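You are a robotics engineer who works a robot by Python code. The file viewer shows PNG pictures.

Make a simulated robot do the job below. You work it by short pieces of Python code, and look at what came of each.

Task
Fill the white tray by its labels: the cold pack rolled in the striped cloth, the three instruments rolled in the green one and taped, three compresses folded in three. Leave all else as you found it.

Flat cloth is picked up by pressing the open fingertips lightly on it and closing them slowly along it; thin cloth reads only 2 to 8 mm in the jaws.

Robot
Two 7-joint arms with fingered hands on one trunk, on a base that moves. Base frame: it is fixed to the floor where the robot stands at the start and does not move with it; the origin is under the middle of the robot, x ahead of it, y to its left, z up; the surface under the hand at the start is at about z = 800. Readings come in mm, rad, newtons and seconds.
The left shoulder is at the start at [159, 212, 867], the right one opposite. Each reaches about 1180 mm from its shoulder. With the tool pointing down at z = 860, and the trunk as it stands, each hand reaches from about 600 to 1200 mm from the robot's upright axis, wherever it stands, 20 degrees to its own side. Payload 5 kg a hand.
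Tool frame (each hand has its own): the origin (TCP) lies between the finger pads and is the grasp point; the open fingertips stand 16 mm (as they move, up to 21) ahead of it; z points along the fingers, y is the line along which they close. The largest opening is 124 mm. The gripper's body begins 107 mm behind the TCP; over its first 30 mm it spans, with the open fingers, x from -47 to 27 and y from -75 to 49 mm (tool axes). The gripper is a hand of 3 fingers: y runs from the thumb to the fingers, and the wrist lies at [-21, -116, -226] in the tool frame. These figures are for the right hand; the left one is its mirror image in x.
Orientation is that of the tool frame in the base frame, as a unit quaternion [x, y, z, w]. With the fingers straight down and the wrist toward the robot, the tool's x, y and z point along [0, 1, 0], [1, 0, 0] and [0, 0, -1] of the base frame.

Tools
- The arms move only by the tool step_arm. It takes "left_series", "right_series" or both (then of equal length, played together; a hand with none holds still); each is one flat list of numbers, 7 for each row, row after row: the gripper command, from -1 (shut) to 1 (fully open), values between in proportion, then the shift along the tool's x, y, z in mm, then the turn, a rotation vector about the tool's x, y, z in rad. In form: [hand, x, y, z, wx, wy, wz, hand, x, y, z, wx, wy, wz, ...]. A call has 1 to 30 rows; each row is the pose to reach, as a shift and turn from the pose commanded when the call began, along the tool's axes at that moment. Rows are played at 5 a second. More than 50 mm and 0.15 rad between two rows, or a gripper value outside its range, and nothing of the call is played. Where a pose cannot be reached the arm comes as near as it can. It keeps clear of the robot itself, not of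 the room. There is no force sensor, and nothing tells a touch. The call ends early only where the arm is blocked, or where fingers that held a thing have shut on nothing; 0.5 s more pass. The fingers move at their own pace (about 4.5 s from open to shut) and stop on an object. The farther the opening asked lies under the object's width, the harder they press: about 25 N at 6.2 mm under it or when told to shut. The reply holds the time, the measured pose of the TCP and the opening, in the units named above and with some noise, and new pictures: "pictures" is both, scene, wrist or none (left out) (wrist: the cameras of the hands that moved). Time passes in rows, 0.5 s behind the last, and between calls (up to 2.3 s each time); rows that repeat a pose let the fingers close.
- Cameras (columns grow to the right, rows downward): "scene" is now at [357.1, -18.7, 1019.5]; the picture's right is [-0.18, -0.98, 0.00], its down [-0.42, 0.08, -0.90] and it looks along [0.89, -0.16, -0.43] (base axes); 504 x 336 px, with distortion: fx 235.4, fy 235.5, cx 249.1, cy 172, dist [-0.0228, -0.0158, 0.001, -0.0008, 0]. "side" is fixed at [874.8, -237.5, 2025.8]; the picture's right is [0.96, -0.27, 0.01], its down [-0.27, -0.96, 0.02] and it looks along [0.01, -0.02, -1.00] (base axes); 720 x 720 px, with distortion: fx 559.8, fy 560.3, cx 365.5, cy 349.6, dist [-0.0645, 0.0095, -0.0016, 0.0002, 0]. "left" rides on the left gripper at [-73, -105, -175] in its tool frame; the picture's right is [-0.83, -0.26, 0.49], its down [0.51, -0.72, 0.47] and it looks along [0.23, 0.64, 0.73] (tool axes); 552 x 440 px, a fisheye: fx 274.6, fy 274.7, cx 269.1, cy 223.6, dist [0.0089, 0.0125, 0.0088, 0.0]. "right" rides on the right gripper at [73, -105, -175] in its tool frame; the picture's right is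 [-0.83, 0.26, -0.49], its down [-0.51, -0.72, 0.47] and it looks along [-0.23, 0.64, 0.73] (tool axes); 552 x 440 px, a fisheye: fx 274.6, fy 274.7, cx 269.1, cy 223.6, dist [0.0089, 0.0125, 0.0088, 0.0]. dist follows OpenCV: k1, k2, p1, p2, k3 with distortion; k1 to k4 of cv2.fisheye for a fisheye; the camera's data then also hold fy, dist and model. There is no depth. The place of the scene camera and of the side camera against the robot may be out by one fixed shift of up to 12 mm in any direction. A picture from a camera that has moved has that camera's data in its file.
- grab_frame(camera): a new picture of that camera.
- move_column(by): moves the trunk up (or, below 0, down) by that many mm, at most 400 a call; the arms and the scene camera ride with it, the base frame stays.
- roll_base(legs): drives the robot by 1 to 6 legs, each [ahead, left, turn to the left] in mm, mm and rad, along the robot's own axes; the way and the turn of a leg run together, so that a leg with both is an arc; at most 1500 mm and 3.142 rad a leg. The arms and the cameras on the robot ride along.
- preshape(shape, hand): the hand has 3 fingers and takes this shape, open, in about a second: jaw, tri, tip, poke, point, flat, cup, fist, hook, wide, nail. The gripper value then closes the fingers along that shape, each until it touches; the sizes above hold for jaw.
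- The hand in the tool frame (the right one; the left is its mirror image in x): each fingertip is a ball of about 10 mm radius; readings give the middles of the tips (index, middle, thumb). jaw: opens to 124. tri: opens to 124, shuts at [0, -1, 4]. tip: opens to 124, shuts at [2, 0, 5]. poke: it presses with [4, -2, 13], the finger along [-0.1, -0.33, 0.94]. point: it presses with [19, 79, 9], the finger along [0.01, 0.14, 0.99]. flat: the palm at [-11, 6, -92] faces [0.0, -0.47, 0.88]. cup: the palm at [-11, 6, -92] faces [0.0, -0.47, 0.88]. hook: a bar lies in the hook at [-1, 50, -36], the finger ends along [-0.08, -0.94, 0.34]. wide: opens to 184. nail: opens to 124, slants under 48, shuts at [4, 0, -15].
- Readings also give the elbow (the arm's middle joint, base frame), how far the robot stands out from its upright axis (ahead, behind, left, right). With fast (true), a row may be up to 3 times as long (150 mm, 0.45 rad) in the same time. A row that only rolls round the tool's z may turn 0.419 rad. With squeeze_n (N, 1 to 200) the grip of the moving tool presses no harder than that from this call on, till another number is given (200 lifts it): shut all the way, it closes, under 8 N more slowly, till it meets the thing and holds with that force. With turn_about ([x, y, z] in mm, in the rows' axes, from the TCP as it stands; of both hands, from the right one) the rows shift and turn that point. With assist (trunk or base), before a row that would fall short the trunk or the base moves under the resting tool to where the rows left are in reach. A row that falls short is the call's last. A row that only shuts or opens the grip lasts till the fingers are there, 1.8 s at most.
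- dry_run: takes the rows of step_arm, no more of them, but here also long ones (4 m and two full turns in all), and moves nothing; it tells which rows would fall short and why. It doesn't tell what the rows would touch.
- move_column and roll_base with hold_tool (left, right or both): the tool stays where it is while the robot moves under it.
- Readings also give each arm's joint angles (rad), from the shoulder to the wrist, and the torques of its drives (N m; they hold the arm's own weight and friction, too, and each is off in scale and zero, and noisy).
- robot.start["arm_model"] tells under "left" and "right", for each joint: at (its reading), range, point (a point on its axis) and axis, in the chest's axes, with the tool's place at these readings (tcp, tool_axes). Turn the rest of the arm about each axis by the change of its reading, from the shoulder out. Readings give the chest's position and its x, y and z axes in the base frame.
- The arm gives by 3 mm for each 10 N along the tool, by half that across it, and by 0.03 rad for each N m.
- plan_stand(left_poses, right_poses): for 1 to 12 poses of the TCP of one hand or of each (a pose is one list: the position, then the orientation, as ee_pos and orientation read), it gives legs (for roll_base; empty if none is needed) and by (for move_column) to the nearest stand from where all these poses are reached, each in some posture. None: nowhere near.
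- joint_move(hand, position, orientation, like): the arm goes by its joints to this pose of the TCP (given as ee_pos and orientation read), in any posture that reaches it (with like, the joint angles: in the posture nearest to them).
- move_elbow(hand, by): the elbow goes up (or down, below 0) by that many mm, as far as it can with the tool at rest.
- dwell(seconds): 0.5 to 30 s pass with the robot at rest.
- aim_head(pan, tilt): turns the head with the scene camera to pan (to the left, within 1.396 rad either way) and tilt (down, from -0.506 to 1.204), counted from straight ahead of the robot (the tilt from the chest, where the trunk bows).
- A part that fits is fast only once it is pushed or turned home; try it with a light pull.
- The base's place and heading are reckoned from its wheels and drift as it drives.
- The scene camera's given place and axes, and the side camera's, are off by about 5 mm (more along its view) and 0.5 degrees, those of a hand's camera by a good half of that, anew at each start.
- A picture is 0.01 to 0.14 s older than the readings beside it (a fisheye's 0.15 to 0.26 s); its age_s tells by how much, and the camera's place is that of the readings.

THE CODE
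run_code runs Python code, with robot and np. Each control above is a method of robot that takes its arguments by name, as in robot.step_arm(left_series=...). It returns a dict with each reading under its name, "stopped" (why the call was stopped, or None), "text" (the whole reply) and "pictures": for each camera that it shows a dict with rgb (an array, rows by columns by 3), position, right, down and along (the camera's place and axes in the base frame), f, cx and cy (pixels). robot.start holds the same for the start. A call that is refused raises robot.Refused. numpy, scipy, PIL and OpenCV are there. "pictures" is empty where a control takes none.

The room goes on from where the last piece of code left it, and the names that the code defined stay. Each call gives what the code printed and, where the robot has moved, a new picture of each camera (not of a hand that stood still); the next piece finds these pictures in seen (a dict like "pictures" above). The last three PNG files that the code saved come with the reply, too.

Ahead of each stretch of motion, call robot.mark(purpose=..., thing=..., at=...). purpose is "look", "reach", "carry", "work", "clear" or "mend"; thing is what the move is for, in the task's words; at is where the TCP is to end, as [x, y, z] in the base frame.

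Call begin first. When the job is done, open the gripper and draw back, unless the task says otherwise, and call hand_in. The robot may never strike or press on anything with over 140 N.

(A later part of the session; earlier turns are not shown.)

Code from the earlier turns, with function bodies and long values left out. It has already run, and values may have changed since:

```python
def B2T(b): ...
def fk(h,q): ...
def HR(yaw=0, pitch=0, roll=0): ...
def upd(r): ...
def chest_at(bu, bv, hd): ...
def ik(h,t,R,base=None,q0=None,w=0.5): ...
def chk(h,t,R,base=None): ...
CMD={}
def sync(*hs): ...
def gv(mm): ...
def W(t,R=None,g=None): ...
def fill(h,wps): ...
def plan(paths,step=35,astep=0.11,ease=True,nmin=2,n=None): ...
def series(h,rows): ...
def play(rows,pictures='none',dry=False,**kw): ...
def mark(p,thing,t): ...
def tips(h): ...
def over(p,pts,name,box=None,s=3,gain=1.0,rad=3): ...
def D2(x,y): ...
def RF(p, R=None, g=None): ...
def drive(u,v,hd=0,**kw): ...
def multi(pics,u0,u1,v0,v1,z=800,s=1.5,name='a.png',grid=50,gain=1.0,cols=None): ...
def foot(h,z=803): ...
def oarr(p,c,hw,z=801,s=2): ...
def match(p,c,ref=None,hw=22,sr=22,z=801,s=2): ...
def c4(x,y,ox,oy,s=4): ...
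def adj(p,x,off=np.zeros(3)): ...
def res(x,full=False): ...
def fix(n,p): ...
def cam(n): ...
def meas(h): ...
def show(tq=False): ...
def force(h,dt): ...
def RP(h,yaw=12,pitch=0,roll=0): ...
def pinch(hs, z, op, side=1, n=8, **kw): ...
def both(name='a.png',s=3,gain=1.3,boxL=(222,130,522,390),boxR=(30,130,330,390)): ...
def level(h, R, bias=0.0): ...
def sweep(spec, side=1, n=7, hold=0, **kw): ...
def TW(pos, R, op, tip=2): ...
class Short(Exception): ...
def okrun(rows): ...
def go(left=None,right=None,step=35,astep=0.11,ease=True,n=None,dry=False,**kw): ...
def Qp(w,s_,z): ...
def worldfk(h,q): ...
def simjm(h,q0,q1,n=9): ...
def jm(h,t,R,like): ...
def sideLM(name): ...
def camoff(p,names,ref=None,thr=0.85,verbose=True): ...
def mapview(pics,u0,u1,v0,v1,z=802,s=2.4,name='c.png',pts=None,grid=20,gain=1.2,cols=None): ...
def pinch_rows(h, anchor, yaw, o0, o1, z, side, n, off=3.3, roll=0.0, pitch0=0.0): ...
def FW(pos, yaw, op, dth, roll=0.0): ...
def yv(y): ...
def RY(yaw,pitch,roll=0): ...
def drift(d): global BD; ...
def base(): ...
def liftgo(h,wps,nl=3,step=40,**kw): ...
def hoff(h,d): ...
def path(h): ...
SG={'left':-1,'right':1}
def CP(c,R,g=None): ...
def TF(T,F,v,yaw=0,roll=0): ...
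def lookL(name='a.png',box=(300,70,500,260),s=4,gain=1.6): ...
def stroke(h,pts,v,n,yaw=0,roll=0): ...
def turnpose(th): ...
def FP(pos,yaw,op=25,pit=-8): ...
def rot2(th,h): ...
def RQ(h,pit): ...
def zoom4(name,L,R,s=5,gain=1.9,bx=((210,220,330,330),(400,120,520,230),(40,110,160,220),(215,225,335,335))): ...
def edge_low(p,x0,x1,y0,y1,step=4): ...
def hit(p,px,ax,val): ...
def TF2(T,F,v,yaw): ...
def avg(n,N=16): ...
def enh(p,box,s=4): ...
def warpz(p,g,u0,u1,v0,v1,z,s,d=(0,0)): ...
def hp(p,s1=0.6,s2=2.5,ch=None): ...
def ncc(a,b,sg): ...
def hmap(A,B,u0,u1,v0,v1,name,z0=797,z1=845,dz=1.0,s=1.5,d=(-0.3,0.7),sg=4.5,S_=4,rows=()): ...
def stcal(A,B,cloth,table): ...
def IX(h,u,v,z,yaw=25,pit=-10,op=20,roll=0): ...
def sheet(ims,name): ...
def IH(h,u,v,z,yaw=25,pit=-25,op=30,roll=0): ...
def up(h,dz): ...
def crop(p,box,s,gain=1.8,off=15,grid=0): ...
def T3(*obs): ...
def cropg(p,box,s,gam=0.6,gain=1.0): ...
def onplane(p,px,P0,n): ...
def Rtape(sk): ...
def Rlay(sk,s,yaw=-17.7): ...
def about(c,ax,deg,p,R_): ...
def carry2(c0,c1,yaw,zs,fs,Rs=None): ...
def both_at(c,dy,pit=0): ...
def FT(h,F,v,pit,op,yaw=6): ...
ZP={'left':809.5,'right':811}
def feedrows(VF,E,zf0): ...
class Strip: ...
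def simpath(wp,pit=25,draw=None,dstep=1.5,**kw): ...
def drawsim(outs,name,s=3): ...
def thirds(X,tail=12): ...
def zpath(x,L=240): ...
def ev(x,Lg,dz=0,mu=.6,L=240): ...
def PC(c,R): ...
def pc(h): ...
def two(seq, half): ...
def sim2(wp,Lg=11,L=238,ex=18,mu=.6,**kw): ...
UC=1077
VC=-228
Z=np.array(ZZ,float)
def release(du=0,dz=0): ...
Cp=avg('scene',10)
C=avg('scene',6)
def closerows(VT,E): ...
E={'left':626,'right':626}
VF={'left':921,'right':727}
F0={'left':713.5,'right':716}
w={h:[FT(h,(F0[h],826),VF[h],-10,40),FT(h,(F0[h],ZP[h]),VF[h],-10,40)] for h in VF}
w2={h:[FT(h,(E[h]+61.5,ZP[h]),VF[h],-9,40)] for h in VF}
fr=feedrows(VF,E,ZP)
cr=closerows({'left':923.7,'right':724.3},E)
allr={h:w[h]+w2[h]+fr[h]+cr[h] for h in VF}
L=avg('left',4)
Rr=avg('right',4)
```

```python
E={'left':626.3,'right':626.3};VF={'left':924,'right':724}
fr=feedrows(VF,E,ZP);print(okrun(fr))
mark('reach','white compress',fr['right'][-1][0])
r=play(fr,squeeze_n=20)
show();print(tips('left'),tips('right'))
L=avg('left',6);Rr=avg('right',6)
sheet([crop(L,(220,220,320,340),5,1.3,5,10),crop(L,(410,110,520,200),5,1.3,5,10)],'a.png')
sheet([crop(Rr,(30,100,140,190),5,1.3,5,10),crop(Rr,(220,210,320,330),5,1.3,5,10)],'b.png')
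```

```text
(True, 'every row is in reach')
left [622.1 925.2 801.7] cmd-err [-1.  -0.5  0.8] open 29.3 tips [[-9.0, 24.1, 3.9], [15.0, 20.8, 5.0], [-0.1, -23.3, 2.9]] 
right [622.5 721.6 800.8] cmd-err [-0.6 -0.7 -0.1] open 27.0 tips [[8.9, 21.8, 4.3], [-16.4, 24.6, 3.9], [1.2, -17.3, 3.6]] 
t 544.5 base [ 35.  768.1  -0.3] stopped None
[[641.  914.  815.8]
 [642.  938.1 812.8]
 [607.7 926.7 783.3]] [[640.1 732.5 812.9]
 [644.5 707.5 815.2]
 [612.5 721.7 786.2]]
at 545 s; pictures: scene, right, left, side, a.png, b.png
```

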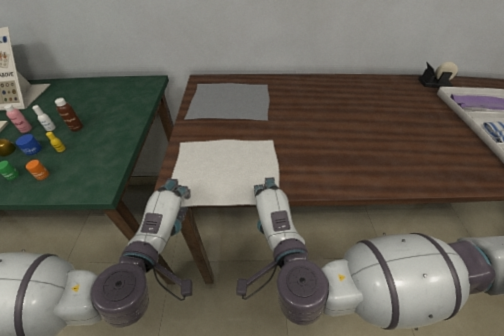

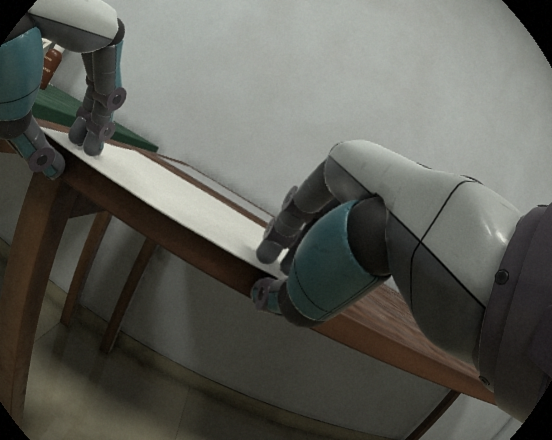

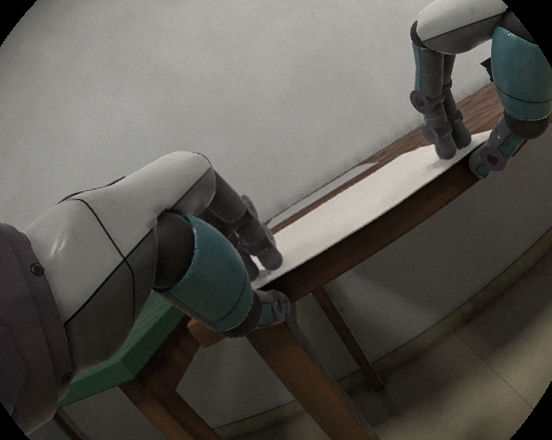

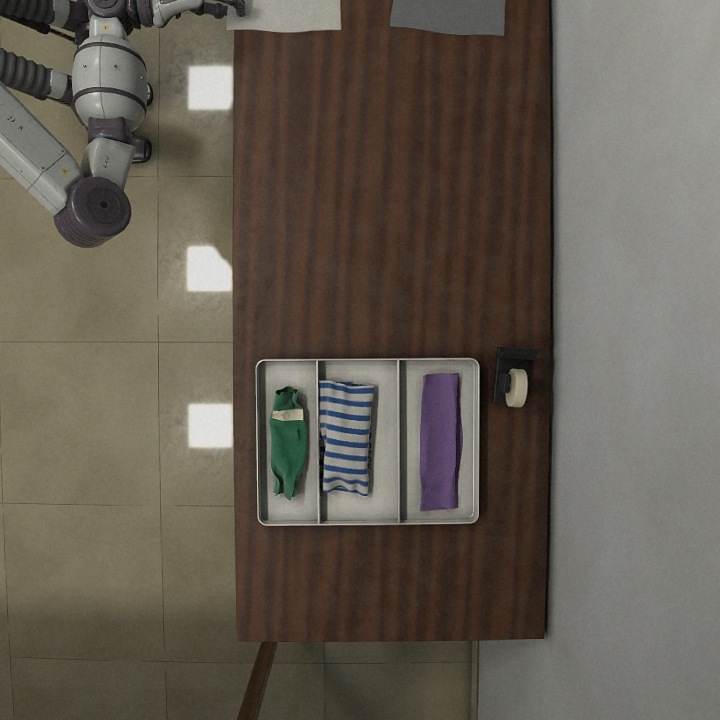

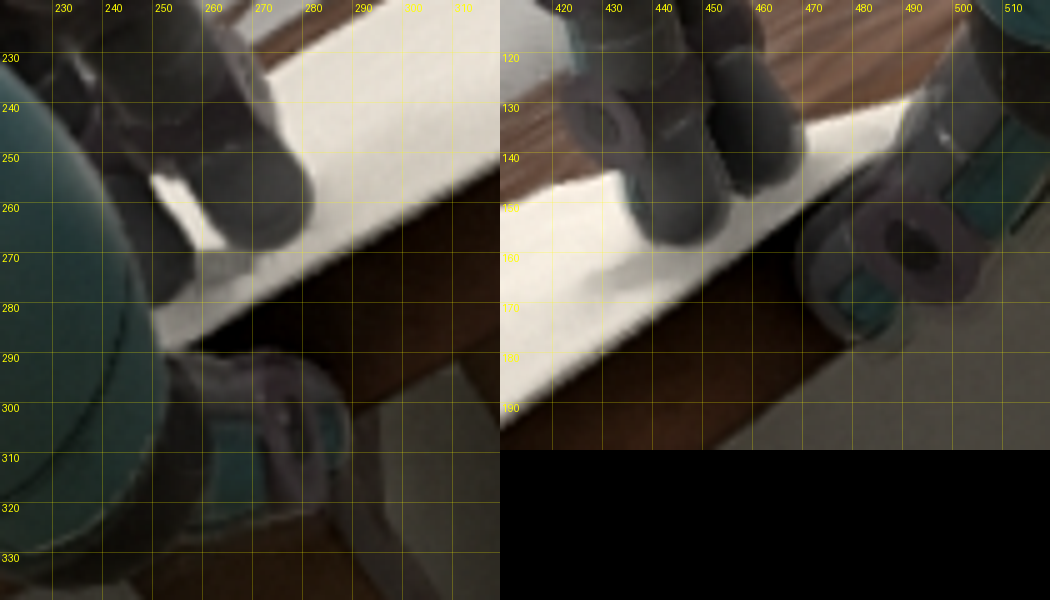

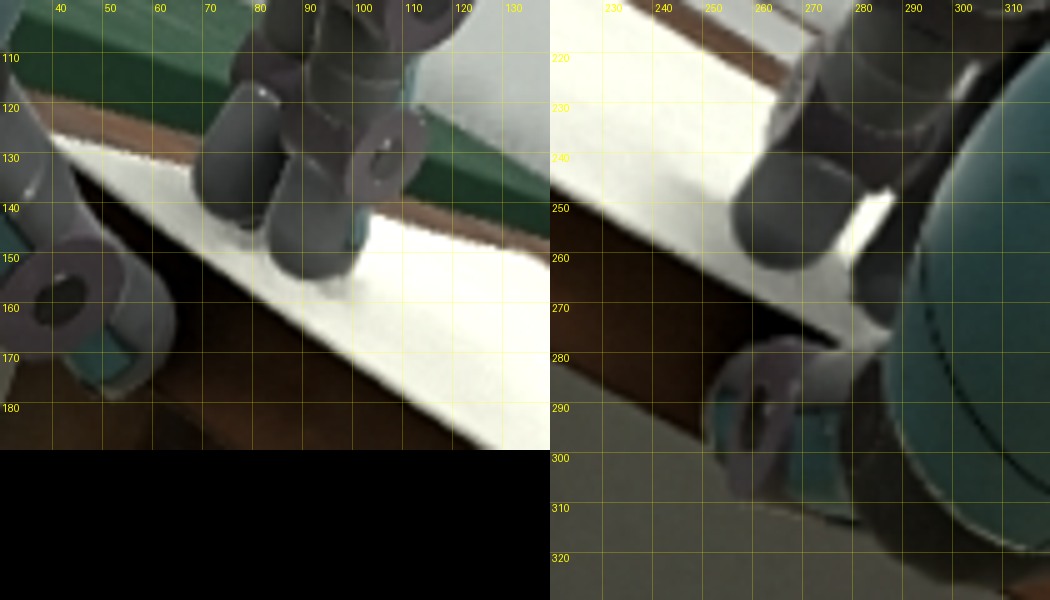

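```python
C=avg('scene',8)
mapview([C],580,680,640,1030,z=799,s=2.7,name='a.png',cols=1,grid=10,gain=1.1)
# cloth edge rays in the hand cameras, cut at several heights
for nm,p,px in(('L own',L,(268,280)),('L other',L,(460,157)),('R own',Rr,(268,273)),('R other',Rr,(65,148))):
    print(nm,[np.round(hit(p,px,2,z)).tolist() for z in(795,798,801)])
for nm,p,px in(('L far edge',C,(225,206)),('L far edge',C,(195,206.5))):
    print(nm,[np.round(hit(p,px,2,z)).tolist() for z in(795,798,801)])
```

```text
L own [[650.0, 931.0, 795.0], [639.0, 928.0, 798.0], [627.0, 925.0, 801.0]]
L other [[648.0, 715.0, 795.0], [637.0, 723.0, 798.0], [625.0, 731.0, 801.0]]
R own [[653.0, 719.0, 795.0], [641.0, 722.0, 798.0], [629.0, 724.0, 801.0]]
R other [[643.0, 944.0, 795.0], [631.0, 935.0, 798.0], [620.0, 927.0, 801.0]]
L far edge [[613.0, 813.0, 795.0], [611.0, 813.0, 798.0], [609.0, 813.0, 801.0]]
L far edge [[613.0, 891.0, 795.0], [611.0, 890.0, 798.0], [609.0, 889.0, 801.0]]
at 545 s; pictures: a.png
```

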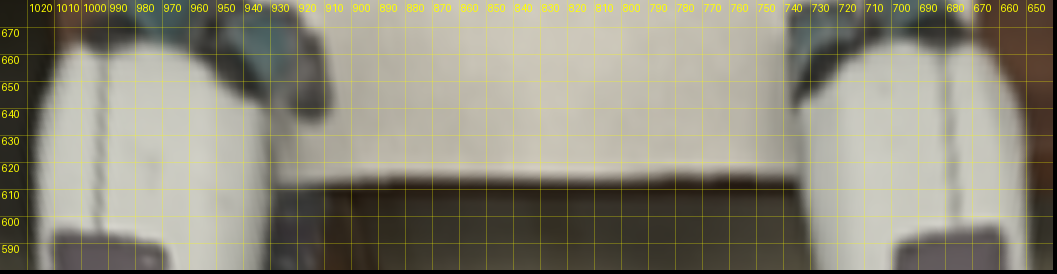

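```python
def closerows(VT,E,op0=32):
    rows={}
    for h in VT:
        d=E[h]-630;R_=HR(6*SG[h],42)
        seq=[((616.8,790.5),op0),((617.8,795),op0),((618.2,799.5),op0-2),((618.8,802.5),23),((619.5,804),16),((620.3,805.5),9),((621,807),2),((621,807),0),((621,807),0),((621,807),0)]
        rows[h]=[(CMD[h][0]+[0.5,0,4.5],R_,gv(op0))]+[TW([T[0]+d,VT[h],T[1]],R_,op,2) for T,op in seq]
    return rows
cr=closerows({'left':926.7,'right':721.5},E);print(okrun(cr))
mark('reach','white compress',cr['right'][-1][0])
r=play(cr,squeeze_n=20)
show();print(tips('left'),tips('right'))
L=avg('left',6);Rr=avg('right',6)
sheet([crop(L,(220,220,320,340),5,1.3,5,10),crop(L,(410,110,520,200),5,1.3,5,10)],'a.png')
sheet([crop(Rr,(30,100,140,190),5,1.3,5,10),crop(Rr,(220,210,320,330),5,1.3,5,10)],'b.png')
```

```text
(True, 'every row is in reach')
left [621.5 925.2 817.4] cmd-err [-1.2 -0.9  1.5] open 0.0 tips [[-8.2, 1.1, 5.7], [15.7, 1.0, 3.7], [-0.1, -13.6, 3.0]] 
right [621.4 721.8 816.8] cmd-err [-1.3 -0.3  0.9] open 0.0 tips [[8.6, 5.9, 5.1], [-15.8, 1.7, 5.9], [0.0, -9.5, 3.5]] 
t 549.5 base [ 35.  768.1  -0.3] stopped None
[[625.2 916.6 813.9]
 [626.4 940.5 815.3]
 [613.4 926.  806.1]] [[628.3 731.1 817. ]
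 [628.3 706.6 813.7]
 [616.8 721.2 807.9]]
at 551 s; pictures: scene, right, left, side, a.png, b.png
```

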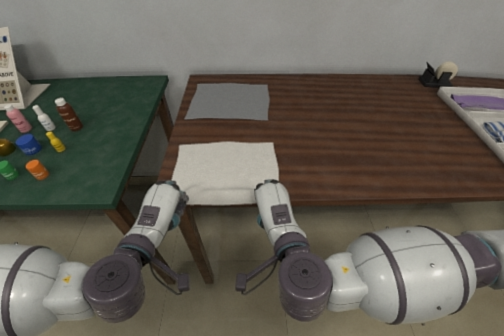

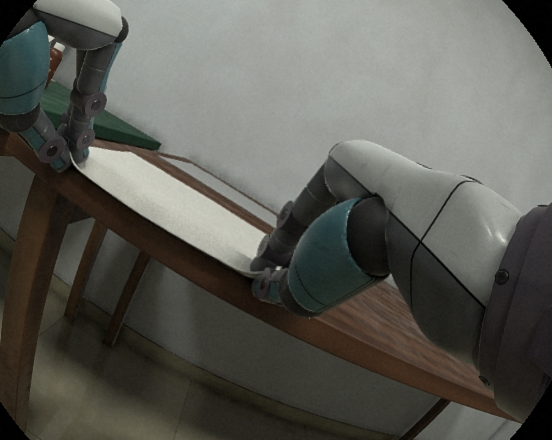

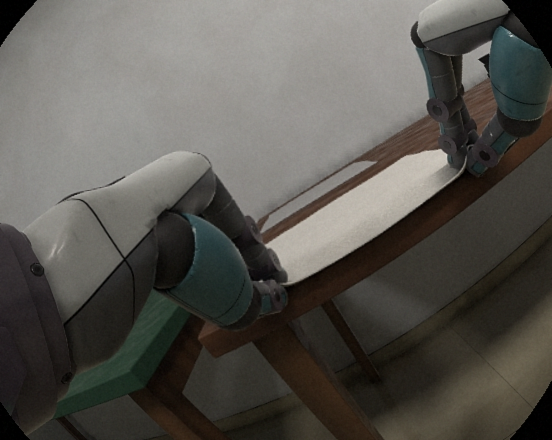

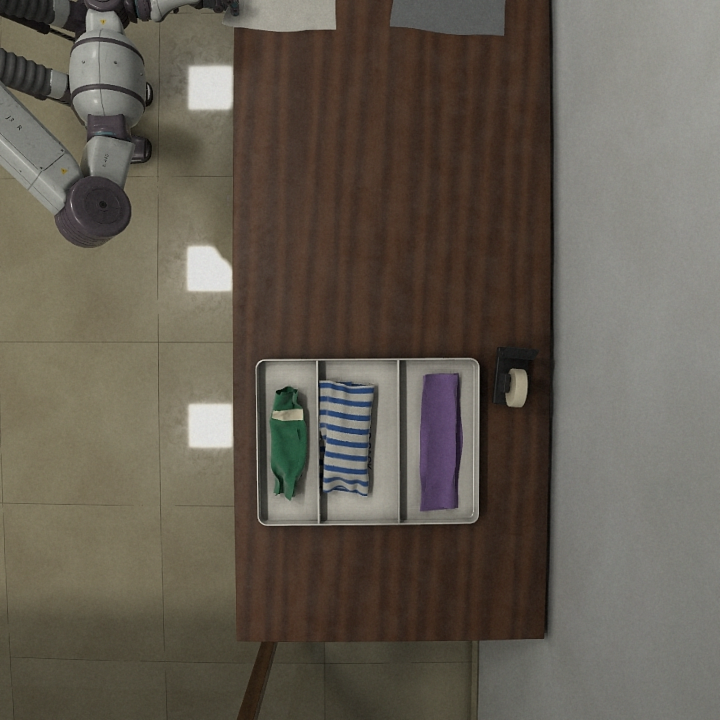

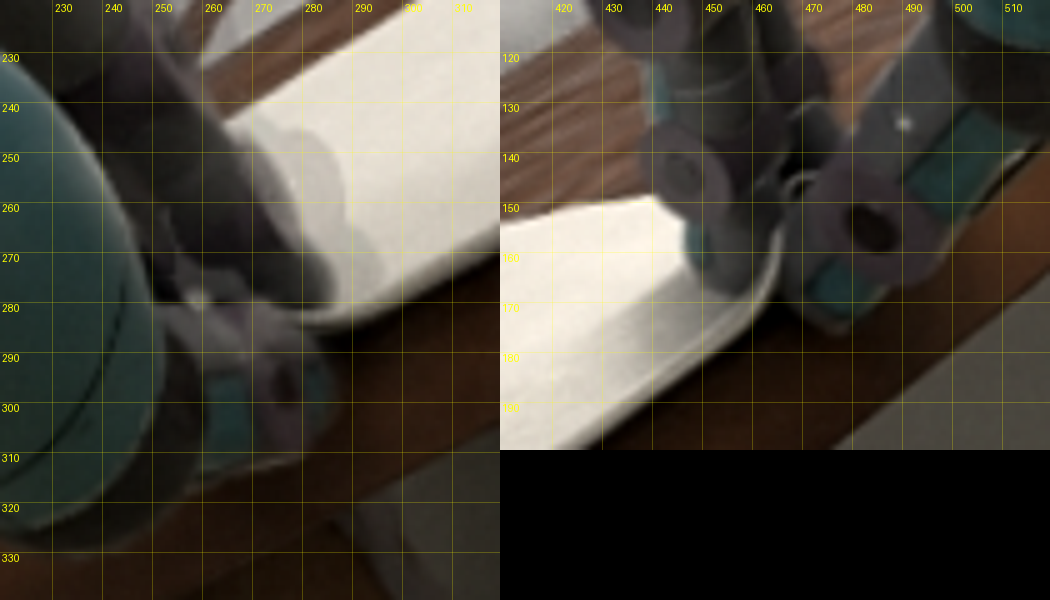

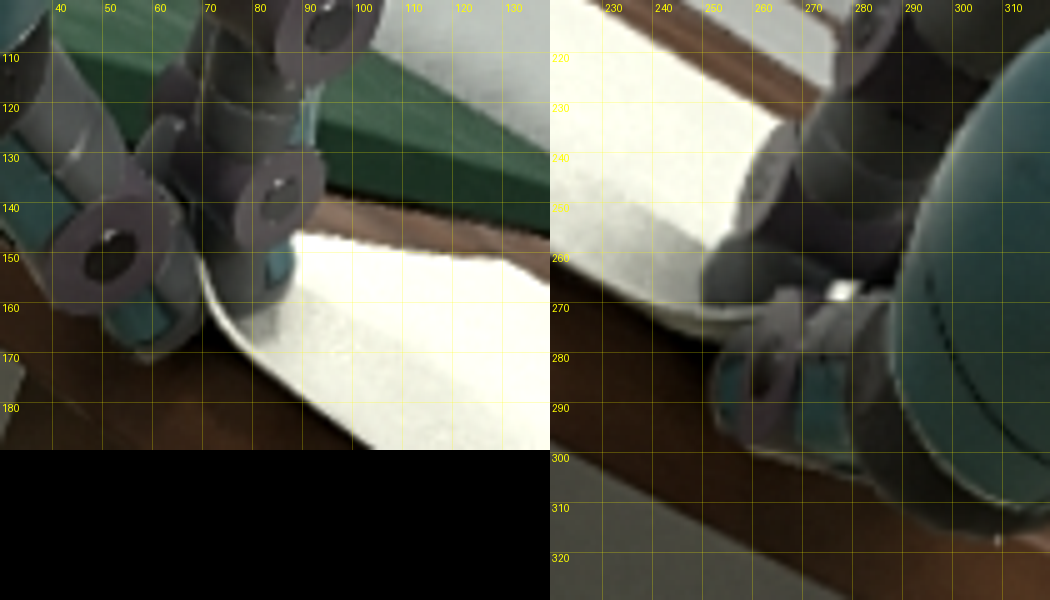

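```python
L=avg('left',10);Rr=avg('right',10)
sheet([cropg(L,(240,250,300,320),8) if False else crop(L,(240,250,300,320),8,3.0,0,10),crop(L,(440,120,500,185),8,3.0,0,10)],'a.png')
sheet([crop(Rr,(40,115,100,180),8,3.0,0,10),crop(Rr,(240,245,300,310),8,3.0,0,10)],'b.png')
```

```text
at 551 s; pictures: a.png, b.png
```

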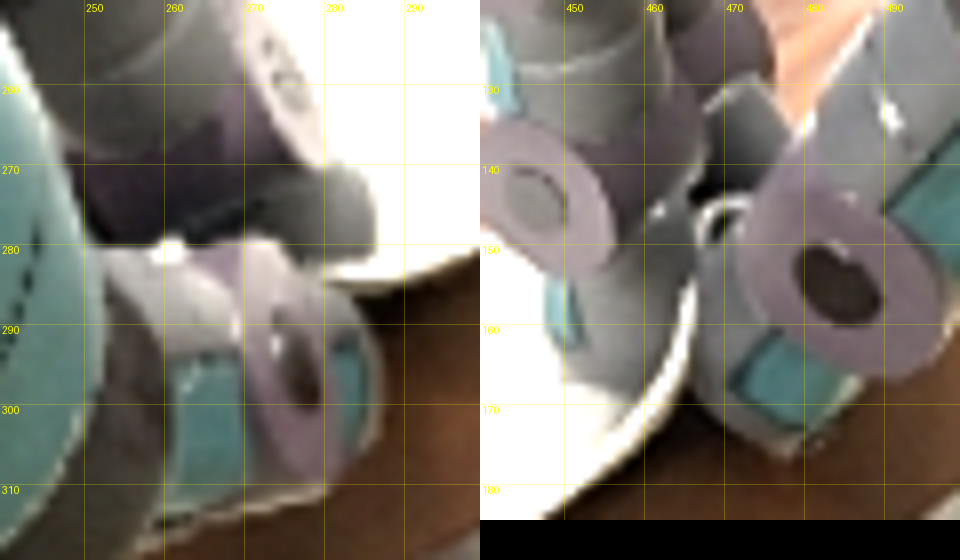

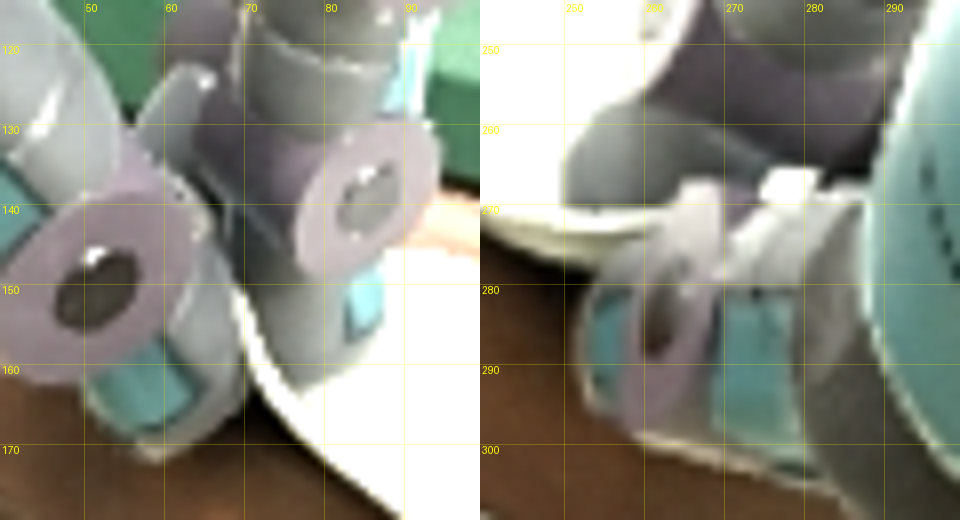

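```python
print(pc('left'),pc('right'))
P=two([(636,823.8,845,42),(714,823.8,925,39),(832,823.8,1045,34),(880,815,1100,31)],102.6)
mark('carry','white compress',P['right'][-1][0])
r=go(left=P['left'],right=P['right'],step=27)
show();print(pc('left'),pc('right'))
```

```text
[619.4 925.4 810.3] [619.4 721.5 809.7]
left [ 883.   916.3 1107.4] cmd-err [-0.4 -1.   0.8] open 0.0 tips [[-5.4, 2.7, 3.3], [16.3, -1.5, 4.5], [1.3, -13.4, 3.0]] 
right [ 882.9  712.8 1106.8] cmd-err [-0.4  0.1  0.3] open 0.0 tips [[8.6, 5.9, 5.1], [-16.2, 0.9, 3.4], [1.6, -9.3, 2.8]] 
t 555.1 base [ 35.  768.1  -0.3] stopped None
[ 879.6  916.6 1100.8] [ 879.6  712.5 1100.3]
at 555 s; pictures: scene, right, left, side
```

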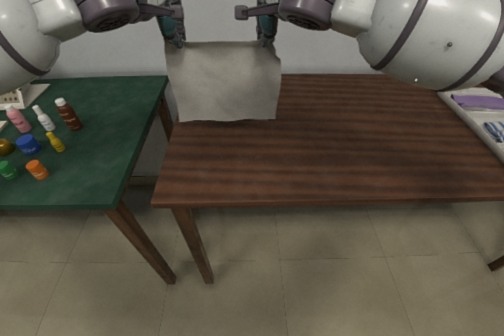

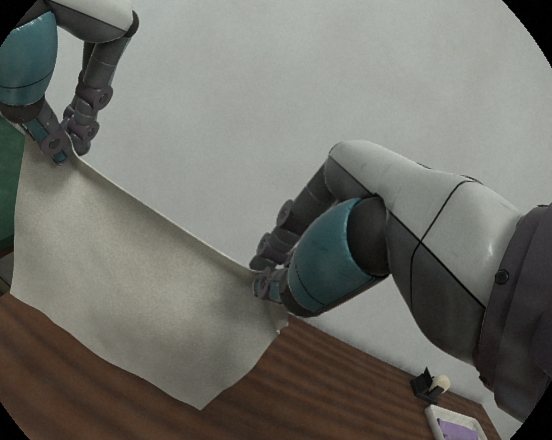

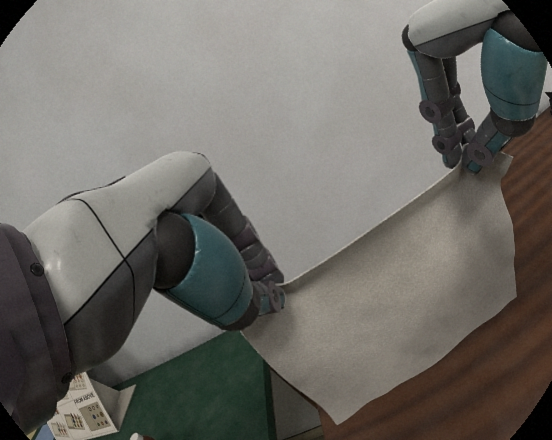

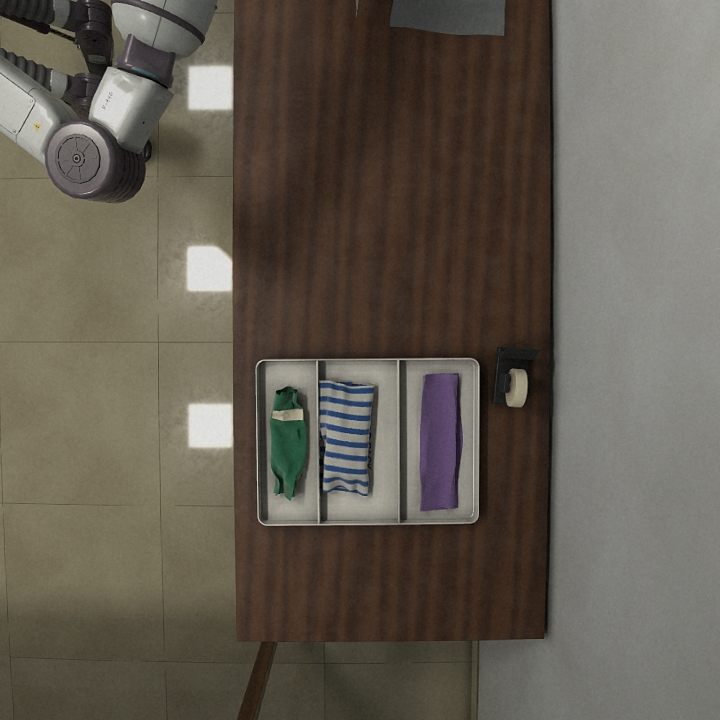

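```python
mark('carry','white compress',[880,5,1106])
r=drive(30,62,0)
show();print(pc('left'),pc('right'))
L=avg('left',4);Rr=avg('right',4);C=avg('scene',6);S=avg('side',4)
LM=['t_cmp','t_cmp2','t_in','t_in2','w2','w3','y2','y3']
mapview([Rr,C,S],640,1200,-450,-20,z=815,s=0.9,name='a.png',cols=3,grid=40)
```

```text
left [ 880.6  214.2 1107.2] cmd-err [0. 0. 0.] open 0.0 tips [[-5.4, 2.7, 3.3], [16.3, -1.5, 4.5], [1.3, -13.4, 3.0]] 
right [ 879.9   10.4 1106.8] cmd-err [0. 0. 0.] open 0.0 tips [[8.6, 5.9, 5.1], [-15.6, 0.9, 4.8], [1.7, -8.9, 4.1]] 
t 562.4 base [32.2 70.1 -0.4] stopped None
[ 877.3  214.6 1100.6] [ 876.6   10.  1100.3]
at 562 s; pictures: scene, right, left, side, a.png
```

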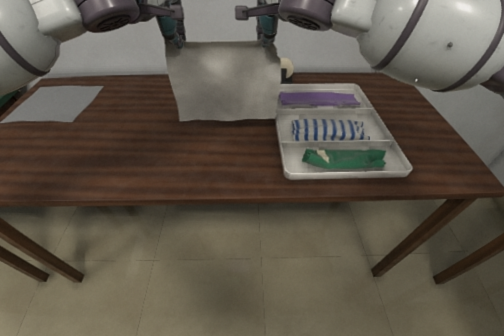

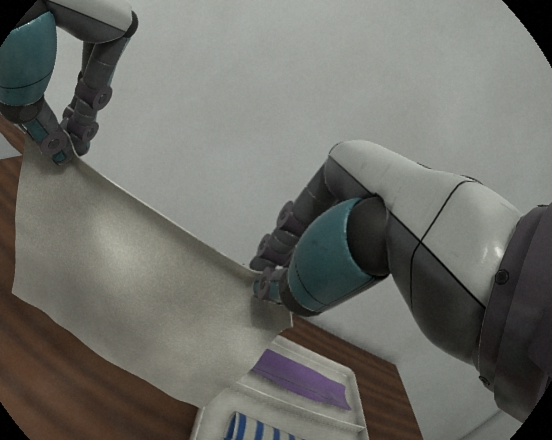

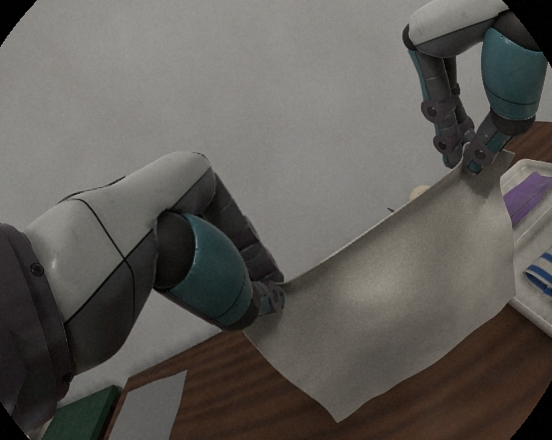

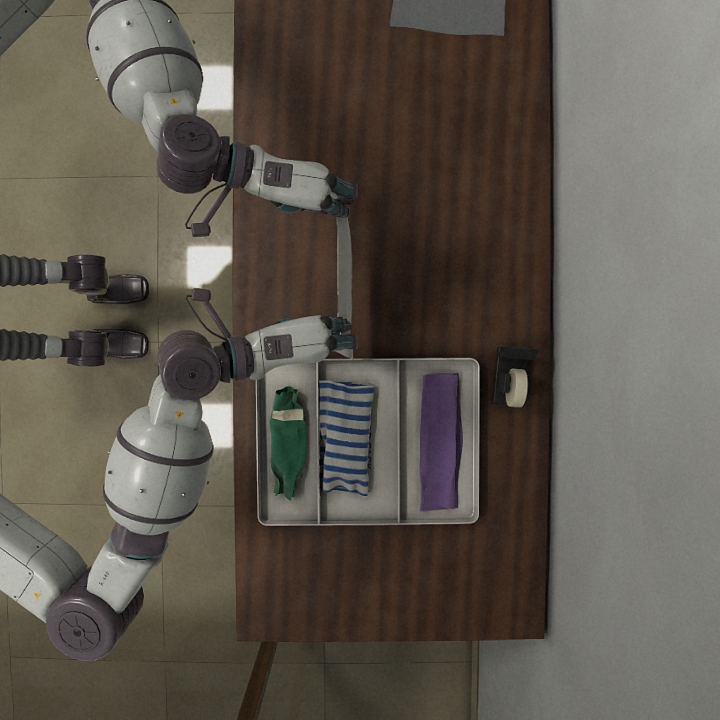

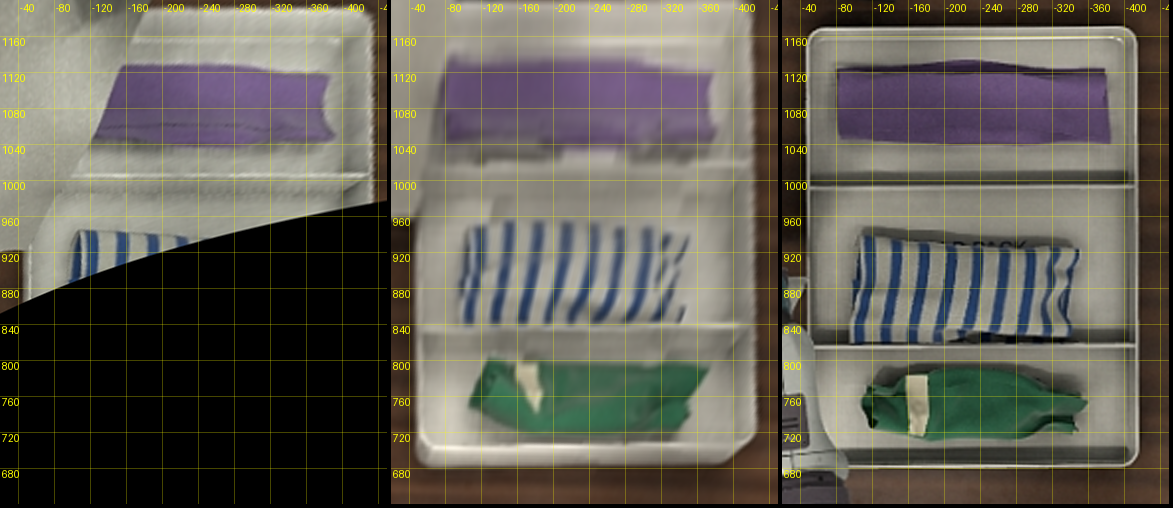

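```python
def scene_shift(Cn,Cref,boxes,z):
    out=[]
    for (u0,u1,v0,v1),zz in zip(boxes,z):
        ga,gb=hp(Cn,.6,4),hp(Cref,.6,4);b=warpz(Cref,gb,u0,u1,v0,v1,zz,1.0);best=(-1,)
        for du in np.arange(-20,20.1,1):
            for dv in np.arange(-16,16.1,1):
                a=warpz(Cn,ga,u0+du,u1+du,v0+dv,v1+dv,zz,1.0);c=(a*b).sum()/np.sqrt((a*a).sum()*(b*b).sum())
                if c>best[0]: best=(c,du,dv)
        out.append(np.round(best,2).tolist())
    return out
BX=[(660,730,-110,-20),(660,730,-440,-350),(715,800,-230,-100),(840,920,-330,-200),(600,680,100,300),(600,680,-680,-450)];BZ=[825,825,835,843,799,799]
print(scene_shift(C,Cp,BX,BZ))
```

```text
[[0.98, 6.0, 4.0], [0.96, 7.0, 4.0], [0.81, 7.0, 4.0], [0.9, 6.0, 4.0], [0.97, 5.0, 4.0], [0.87, 7.0, 0.0]]
at 562 s; pictures: none, as the robot has not moved
```

```python
drift((-6.5,-4))
L=avg('left',4);Rr=avg('right',4);C=avg('scene',6);S=avg('side',4)
sheet([crop(C,(150,30,310,135),6,1.6,5,10)],'b.png')
def prof(pts):
    a=np.array(pts,float);return lambda u:np.interp(u,a[:,0],a[:,1])
F1=prof([(-46,0),(-38,11),(-30,14),(-15,11),(0,11),(15,16),(28,20),(36,17),(44,3),(50,0)])
def zz2(L,dA=0,dB=0,u0=22,uA=-46,uB=34,uE=-25,h0=19,hA=13,hB=16,hE=13):
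    return [(u0+25,L+h0+27,30),(u0+11,L+h0+9,30),(u0,L+h0-3,30),(uA+6,L-62+hA+dA+4,30),(uA,L-72+hA+dA+4,30),(uA+6,L-81+hA+dA+4,30),(uB-6,89+hB+dB,30),(uB,80+hB+dB,30),(uB-5,69+hB+dB,31),(uE+17,38+hE,34),(uE,28+hE,36)]
outs=[]
for kw in(dict(),dict(u0=24,hA=14),dict(u0=24,hA=16,hB=18)):
    o=sim2(zz2(238,**kw),14,floor=F1);print(kw,thirds(o[-1],14));outs.append(o)
o=sim2([tuple(z) for z in Z[:-3]]+[(29,69,31),(-5,38,34),(-22,28,36)],14);print('purple',thirds(o[-1],14))
drawsim(outs,'a.png',2.2)
```

```text
{} ('ends u', [-25.0, 31.0, -41.0, 37.0], 'len', [88.0, 80.0, 84.0], 'top', 41)
{'u0': 24, 'hA': 14} ('ends u', [-25.0, 32.0, -39.0, 39.0], 'len', [88.0, 80.0, 84.0], 'top', 41)
{'u0': 24, 'hA': 16, 'hB': 18} ('ends u', [-25.0, 34.0, -37.0, 39.0], 'len', [88.0, 84.0, 80.0], 'top', 41)
purple ('ends u', [-22.0, 35.0, -41.0, 40.0], 'len', [84.0, 84.0, 84.0], 'top', 28)
at 562 s; pictures: b.png, a.png
```

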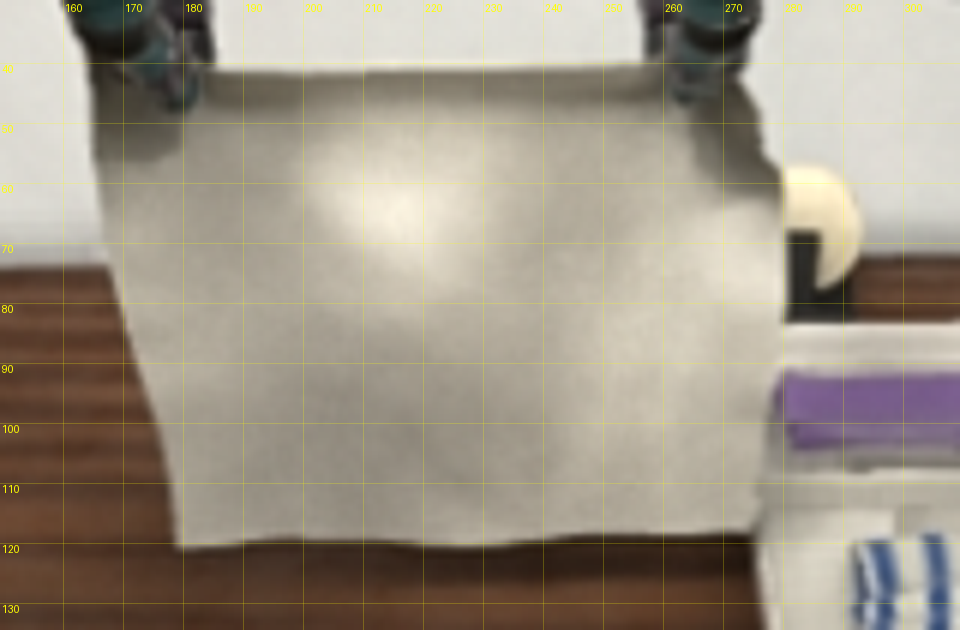

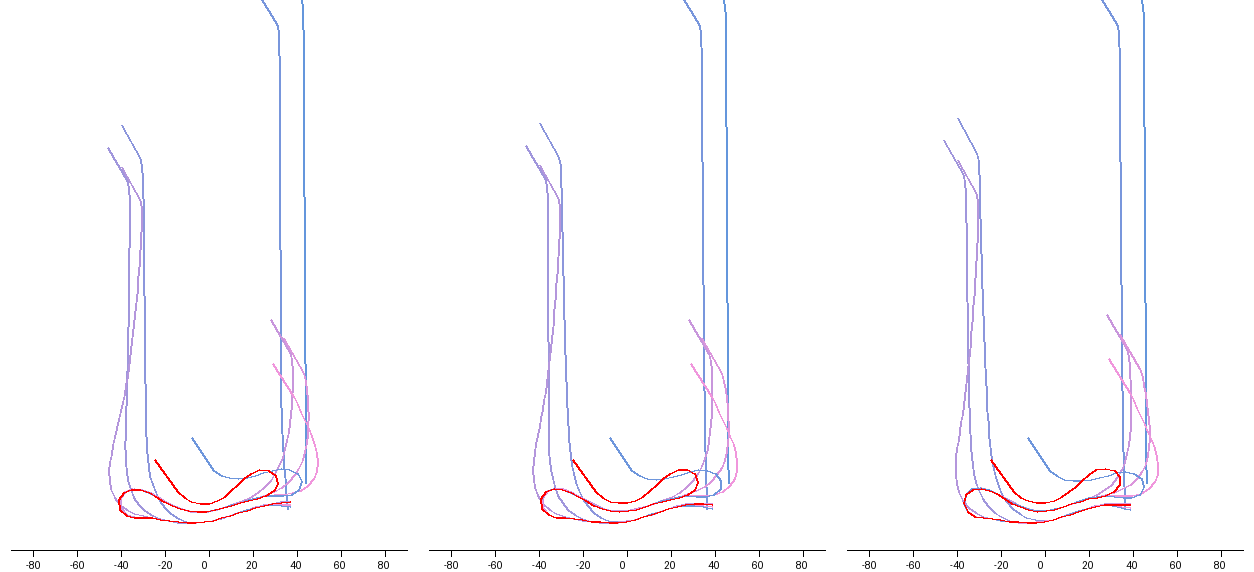

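```python
P=two([(1000,-60,1118,30),(1105,-205,1112,30),(UC+45,VC,1090,30)],102.6)
mark('carry','white compress',P['right'][-1][0])
r=go(left=P['left'],right=P['right'],step=24)
show();print(pc('left'),pc('right'))
```

```text
left [1125.  -126.7 1096.1] cmd-err [-0.5 -0.9 -0.4] open 0.0 tips [[-5.4, 2.7, 3.3], [16.3, -1.5, 4.5], [1.3, -13.4, 3.0]] 
right [1125.5 -330.4 1097. ] cmd-err [ 0.  -0.2  0.5] open 0.0 tips [[8.4, 5.4, 4.4], [-15.6, 0.9, 4.8], [-0.9, -8.7, 3.9]] 
t 567.6 base [25.7 66.3 -0.4] stopped None
[1121.5 -126.3 1089.6] [1122.  -330.8 1090.5]
at 568 s; pictures: scene, right, left, side
```

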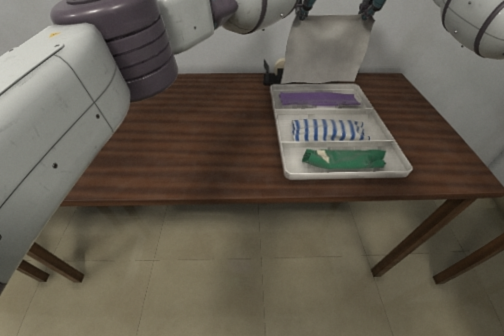

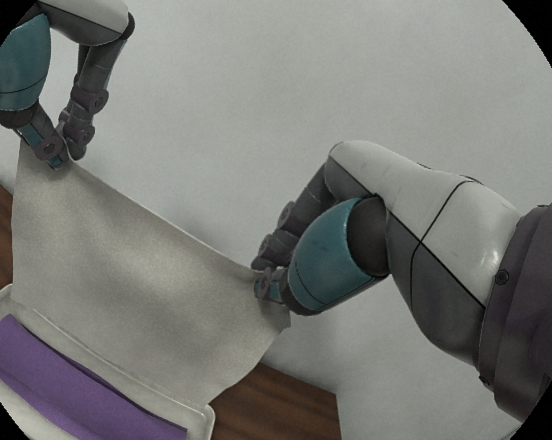

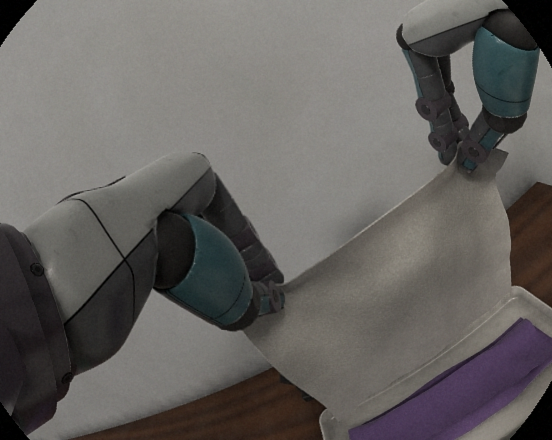

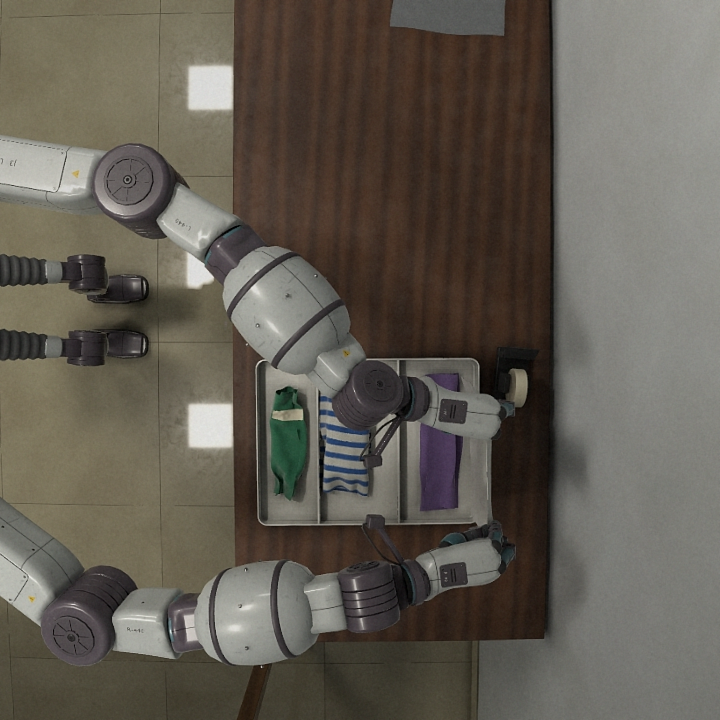

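```python
L=avg('left',6);Rr=avg('right',6);C=avg('scene',8);S=avg('side',6)
sheet([crop(C,(260,10,390,130),5,1.5,5,10),crop(S,(440,350,540,540),4,1.5,5,10)],'c.png')
mapview([L,Rr,S],1000,1200,-440,-20,z=820,s=1.3,name='a.png',cols=2)
```

```text
at 568 s; pictures: c.png, a.png
```

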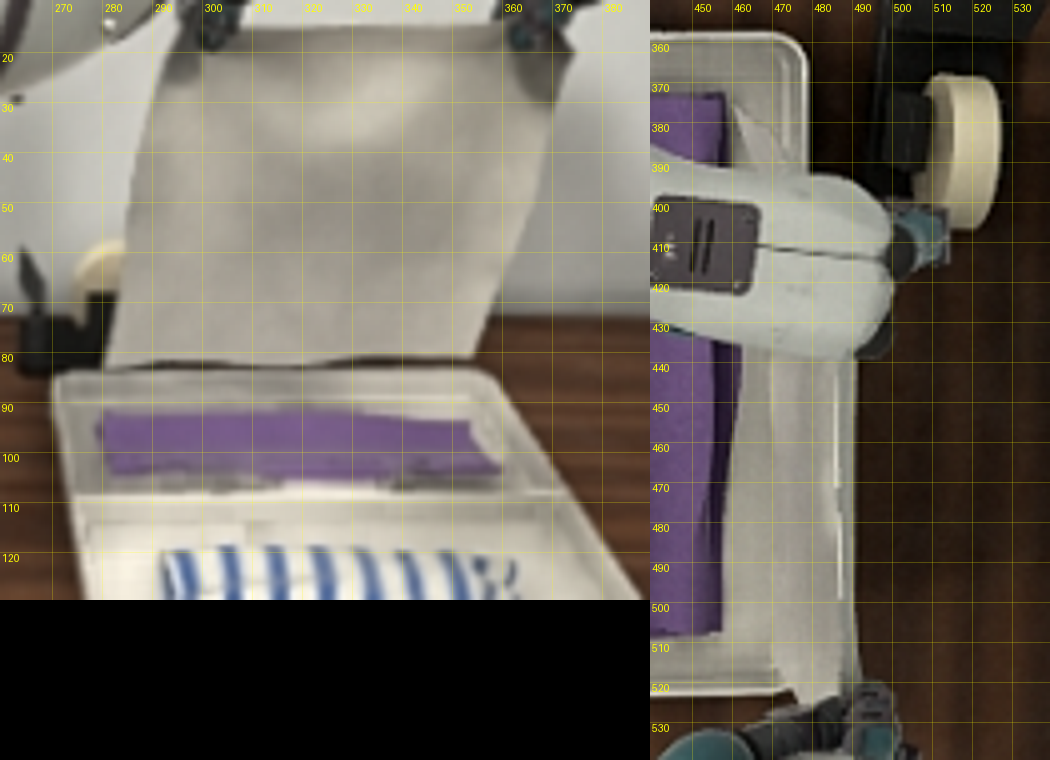

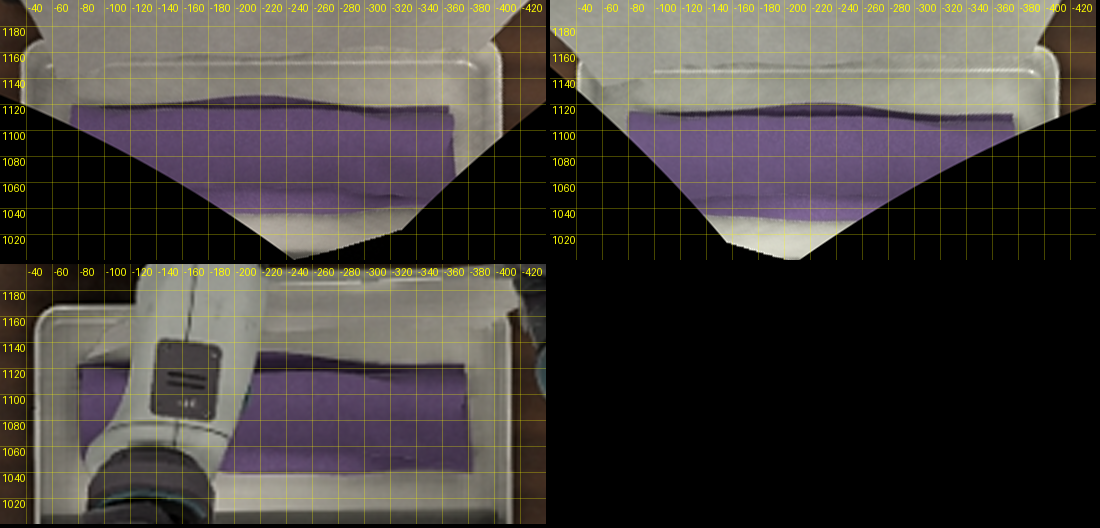

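```python
print('left corner',T3((C,(280.3,82.8)),(S,(459.7,375))))
print('right corner',T3((C,(354,80.8)),(S,(469,516))))
for px in[(292,81.3),(304,81.7),(316,82.3),(328,81.3),(340,80.6)]: print(np.round(hit(C,px,0,1139)))
sheet([crop(S,(440,360,500,400),9,3.0,70,10),crop(S,(450,490,510,535),9,3.0,70,10)],'a.png')
sheet([crop(S,(440,430,500,520),9,3.5,80,10)],'b.png')
```

```text
left corner (array([1118.6,  -82.8,  858.3]), [[-0.2, -0.0], [-0.0, 0.4]])
right corner (array([1142.3, -383.1,  854.8]), [[0.6, -0.0], [0.3, -1.1]])
[1139. -132.  854.]
[1139. -180.  852.]
[1139. -228.  849.]
[1139. -275.  854.]
[1139. -322.  857.]
at 568 s; pictures: a.png, b.png
```

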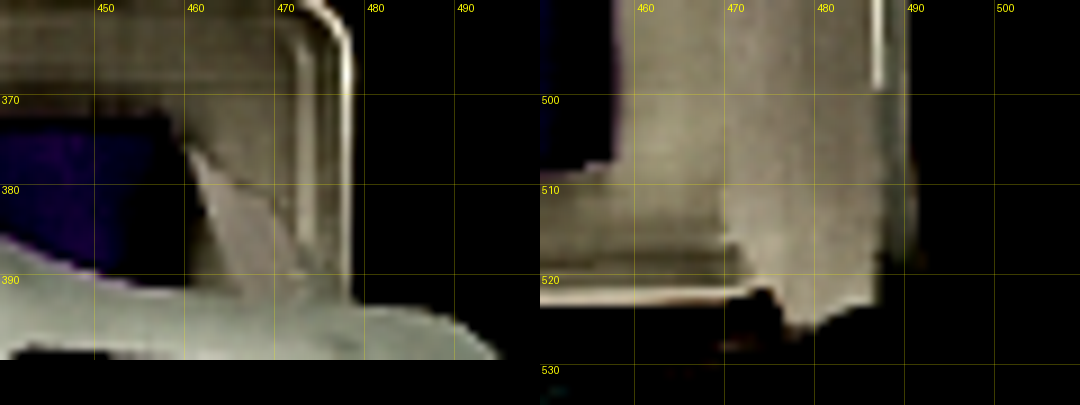

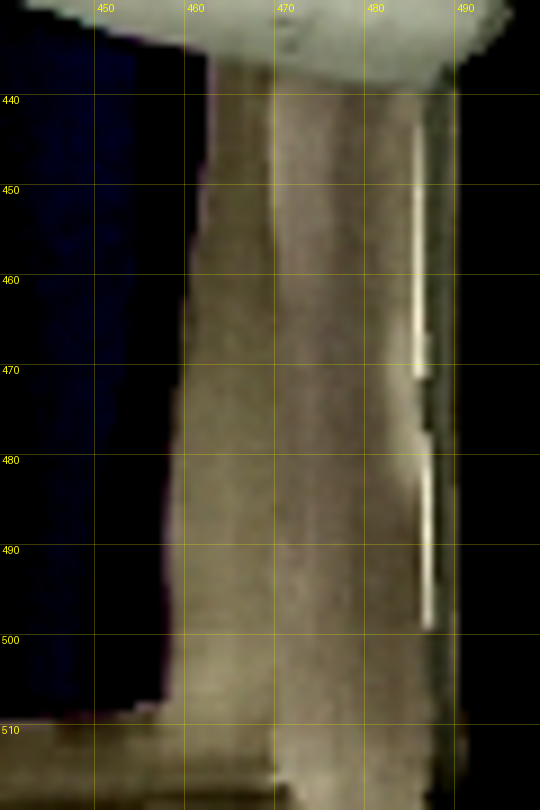

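```python
def zz3(L,h0=19,hA=16,hB=18,hE=13,uA=-46,uB=34,uE=-26,s=0):
    return [(52+s,L+h0+27,30),(54+s,L+h0+6,30),(46+s,L+h0-4,30),(30+s,L+h0-8,30),(14+s,L+h0-16,30),(uA+6,L-58+hA,30),(uA,L-68+hA,30),(uA+6,L-77+hA,30),(uB-6,89+hB,30),(uB,80+hB,30),(uB-5,69+hB,31),(uE+17,38+hE,34),(uE,28+hE,36)]
outs=[]
for kw in(dict(),dict(hA=14,hB=16),dict(hA=14,hB=16,uA=-48,s=-2)):
    o=sim2(zz3(239,**kw),14,L=239,floor=F1);print(kw,thirds(o[-1],13));outs.append(o)
drawsim(outs,'a.png',2.2)
```

```text
{} ('ends u', [-26.0, 35.0, -33.0, 44.0], 'len', [91.0, 76.0, 84.0], 'top', 41)
{'hA': 14, 'hB': 16} ('ends u', [-26.0, 34.0, -35.0, 44.0], 'len', [91.0, 76.0, 84.0], 'top', 41)
{'hA': 14, 'hB': 16, 'uA': -48, 's': -2} ('ends u', [-26.0, 33.0, -35.0, 44.0], 'len', [87.0, 80.0, 84.0], 'top', 41)
at 568 s; pictures: a.png
```

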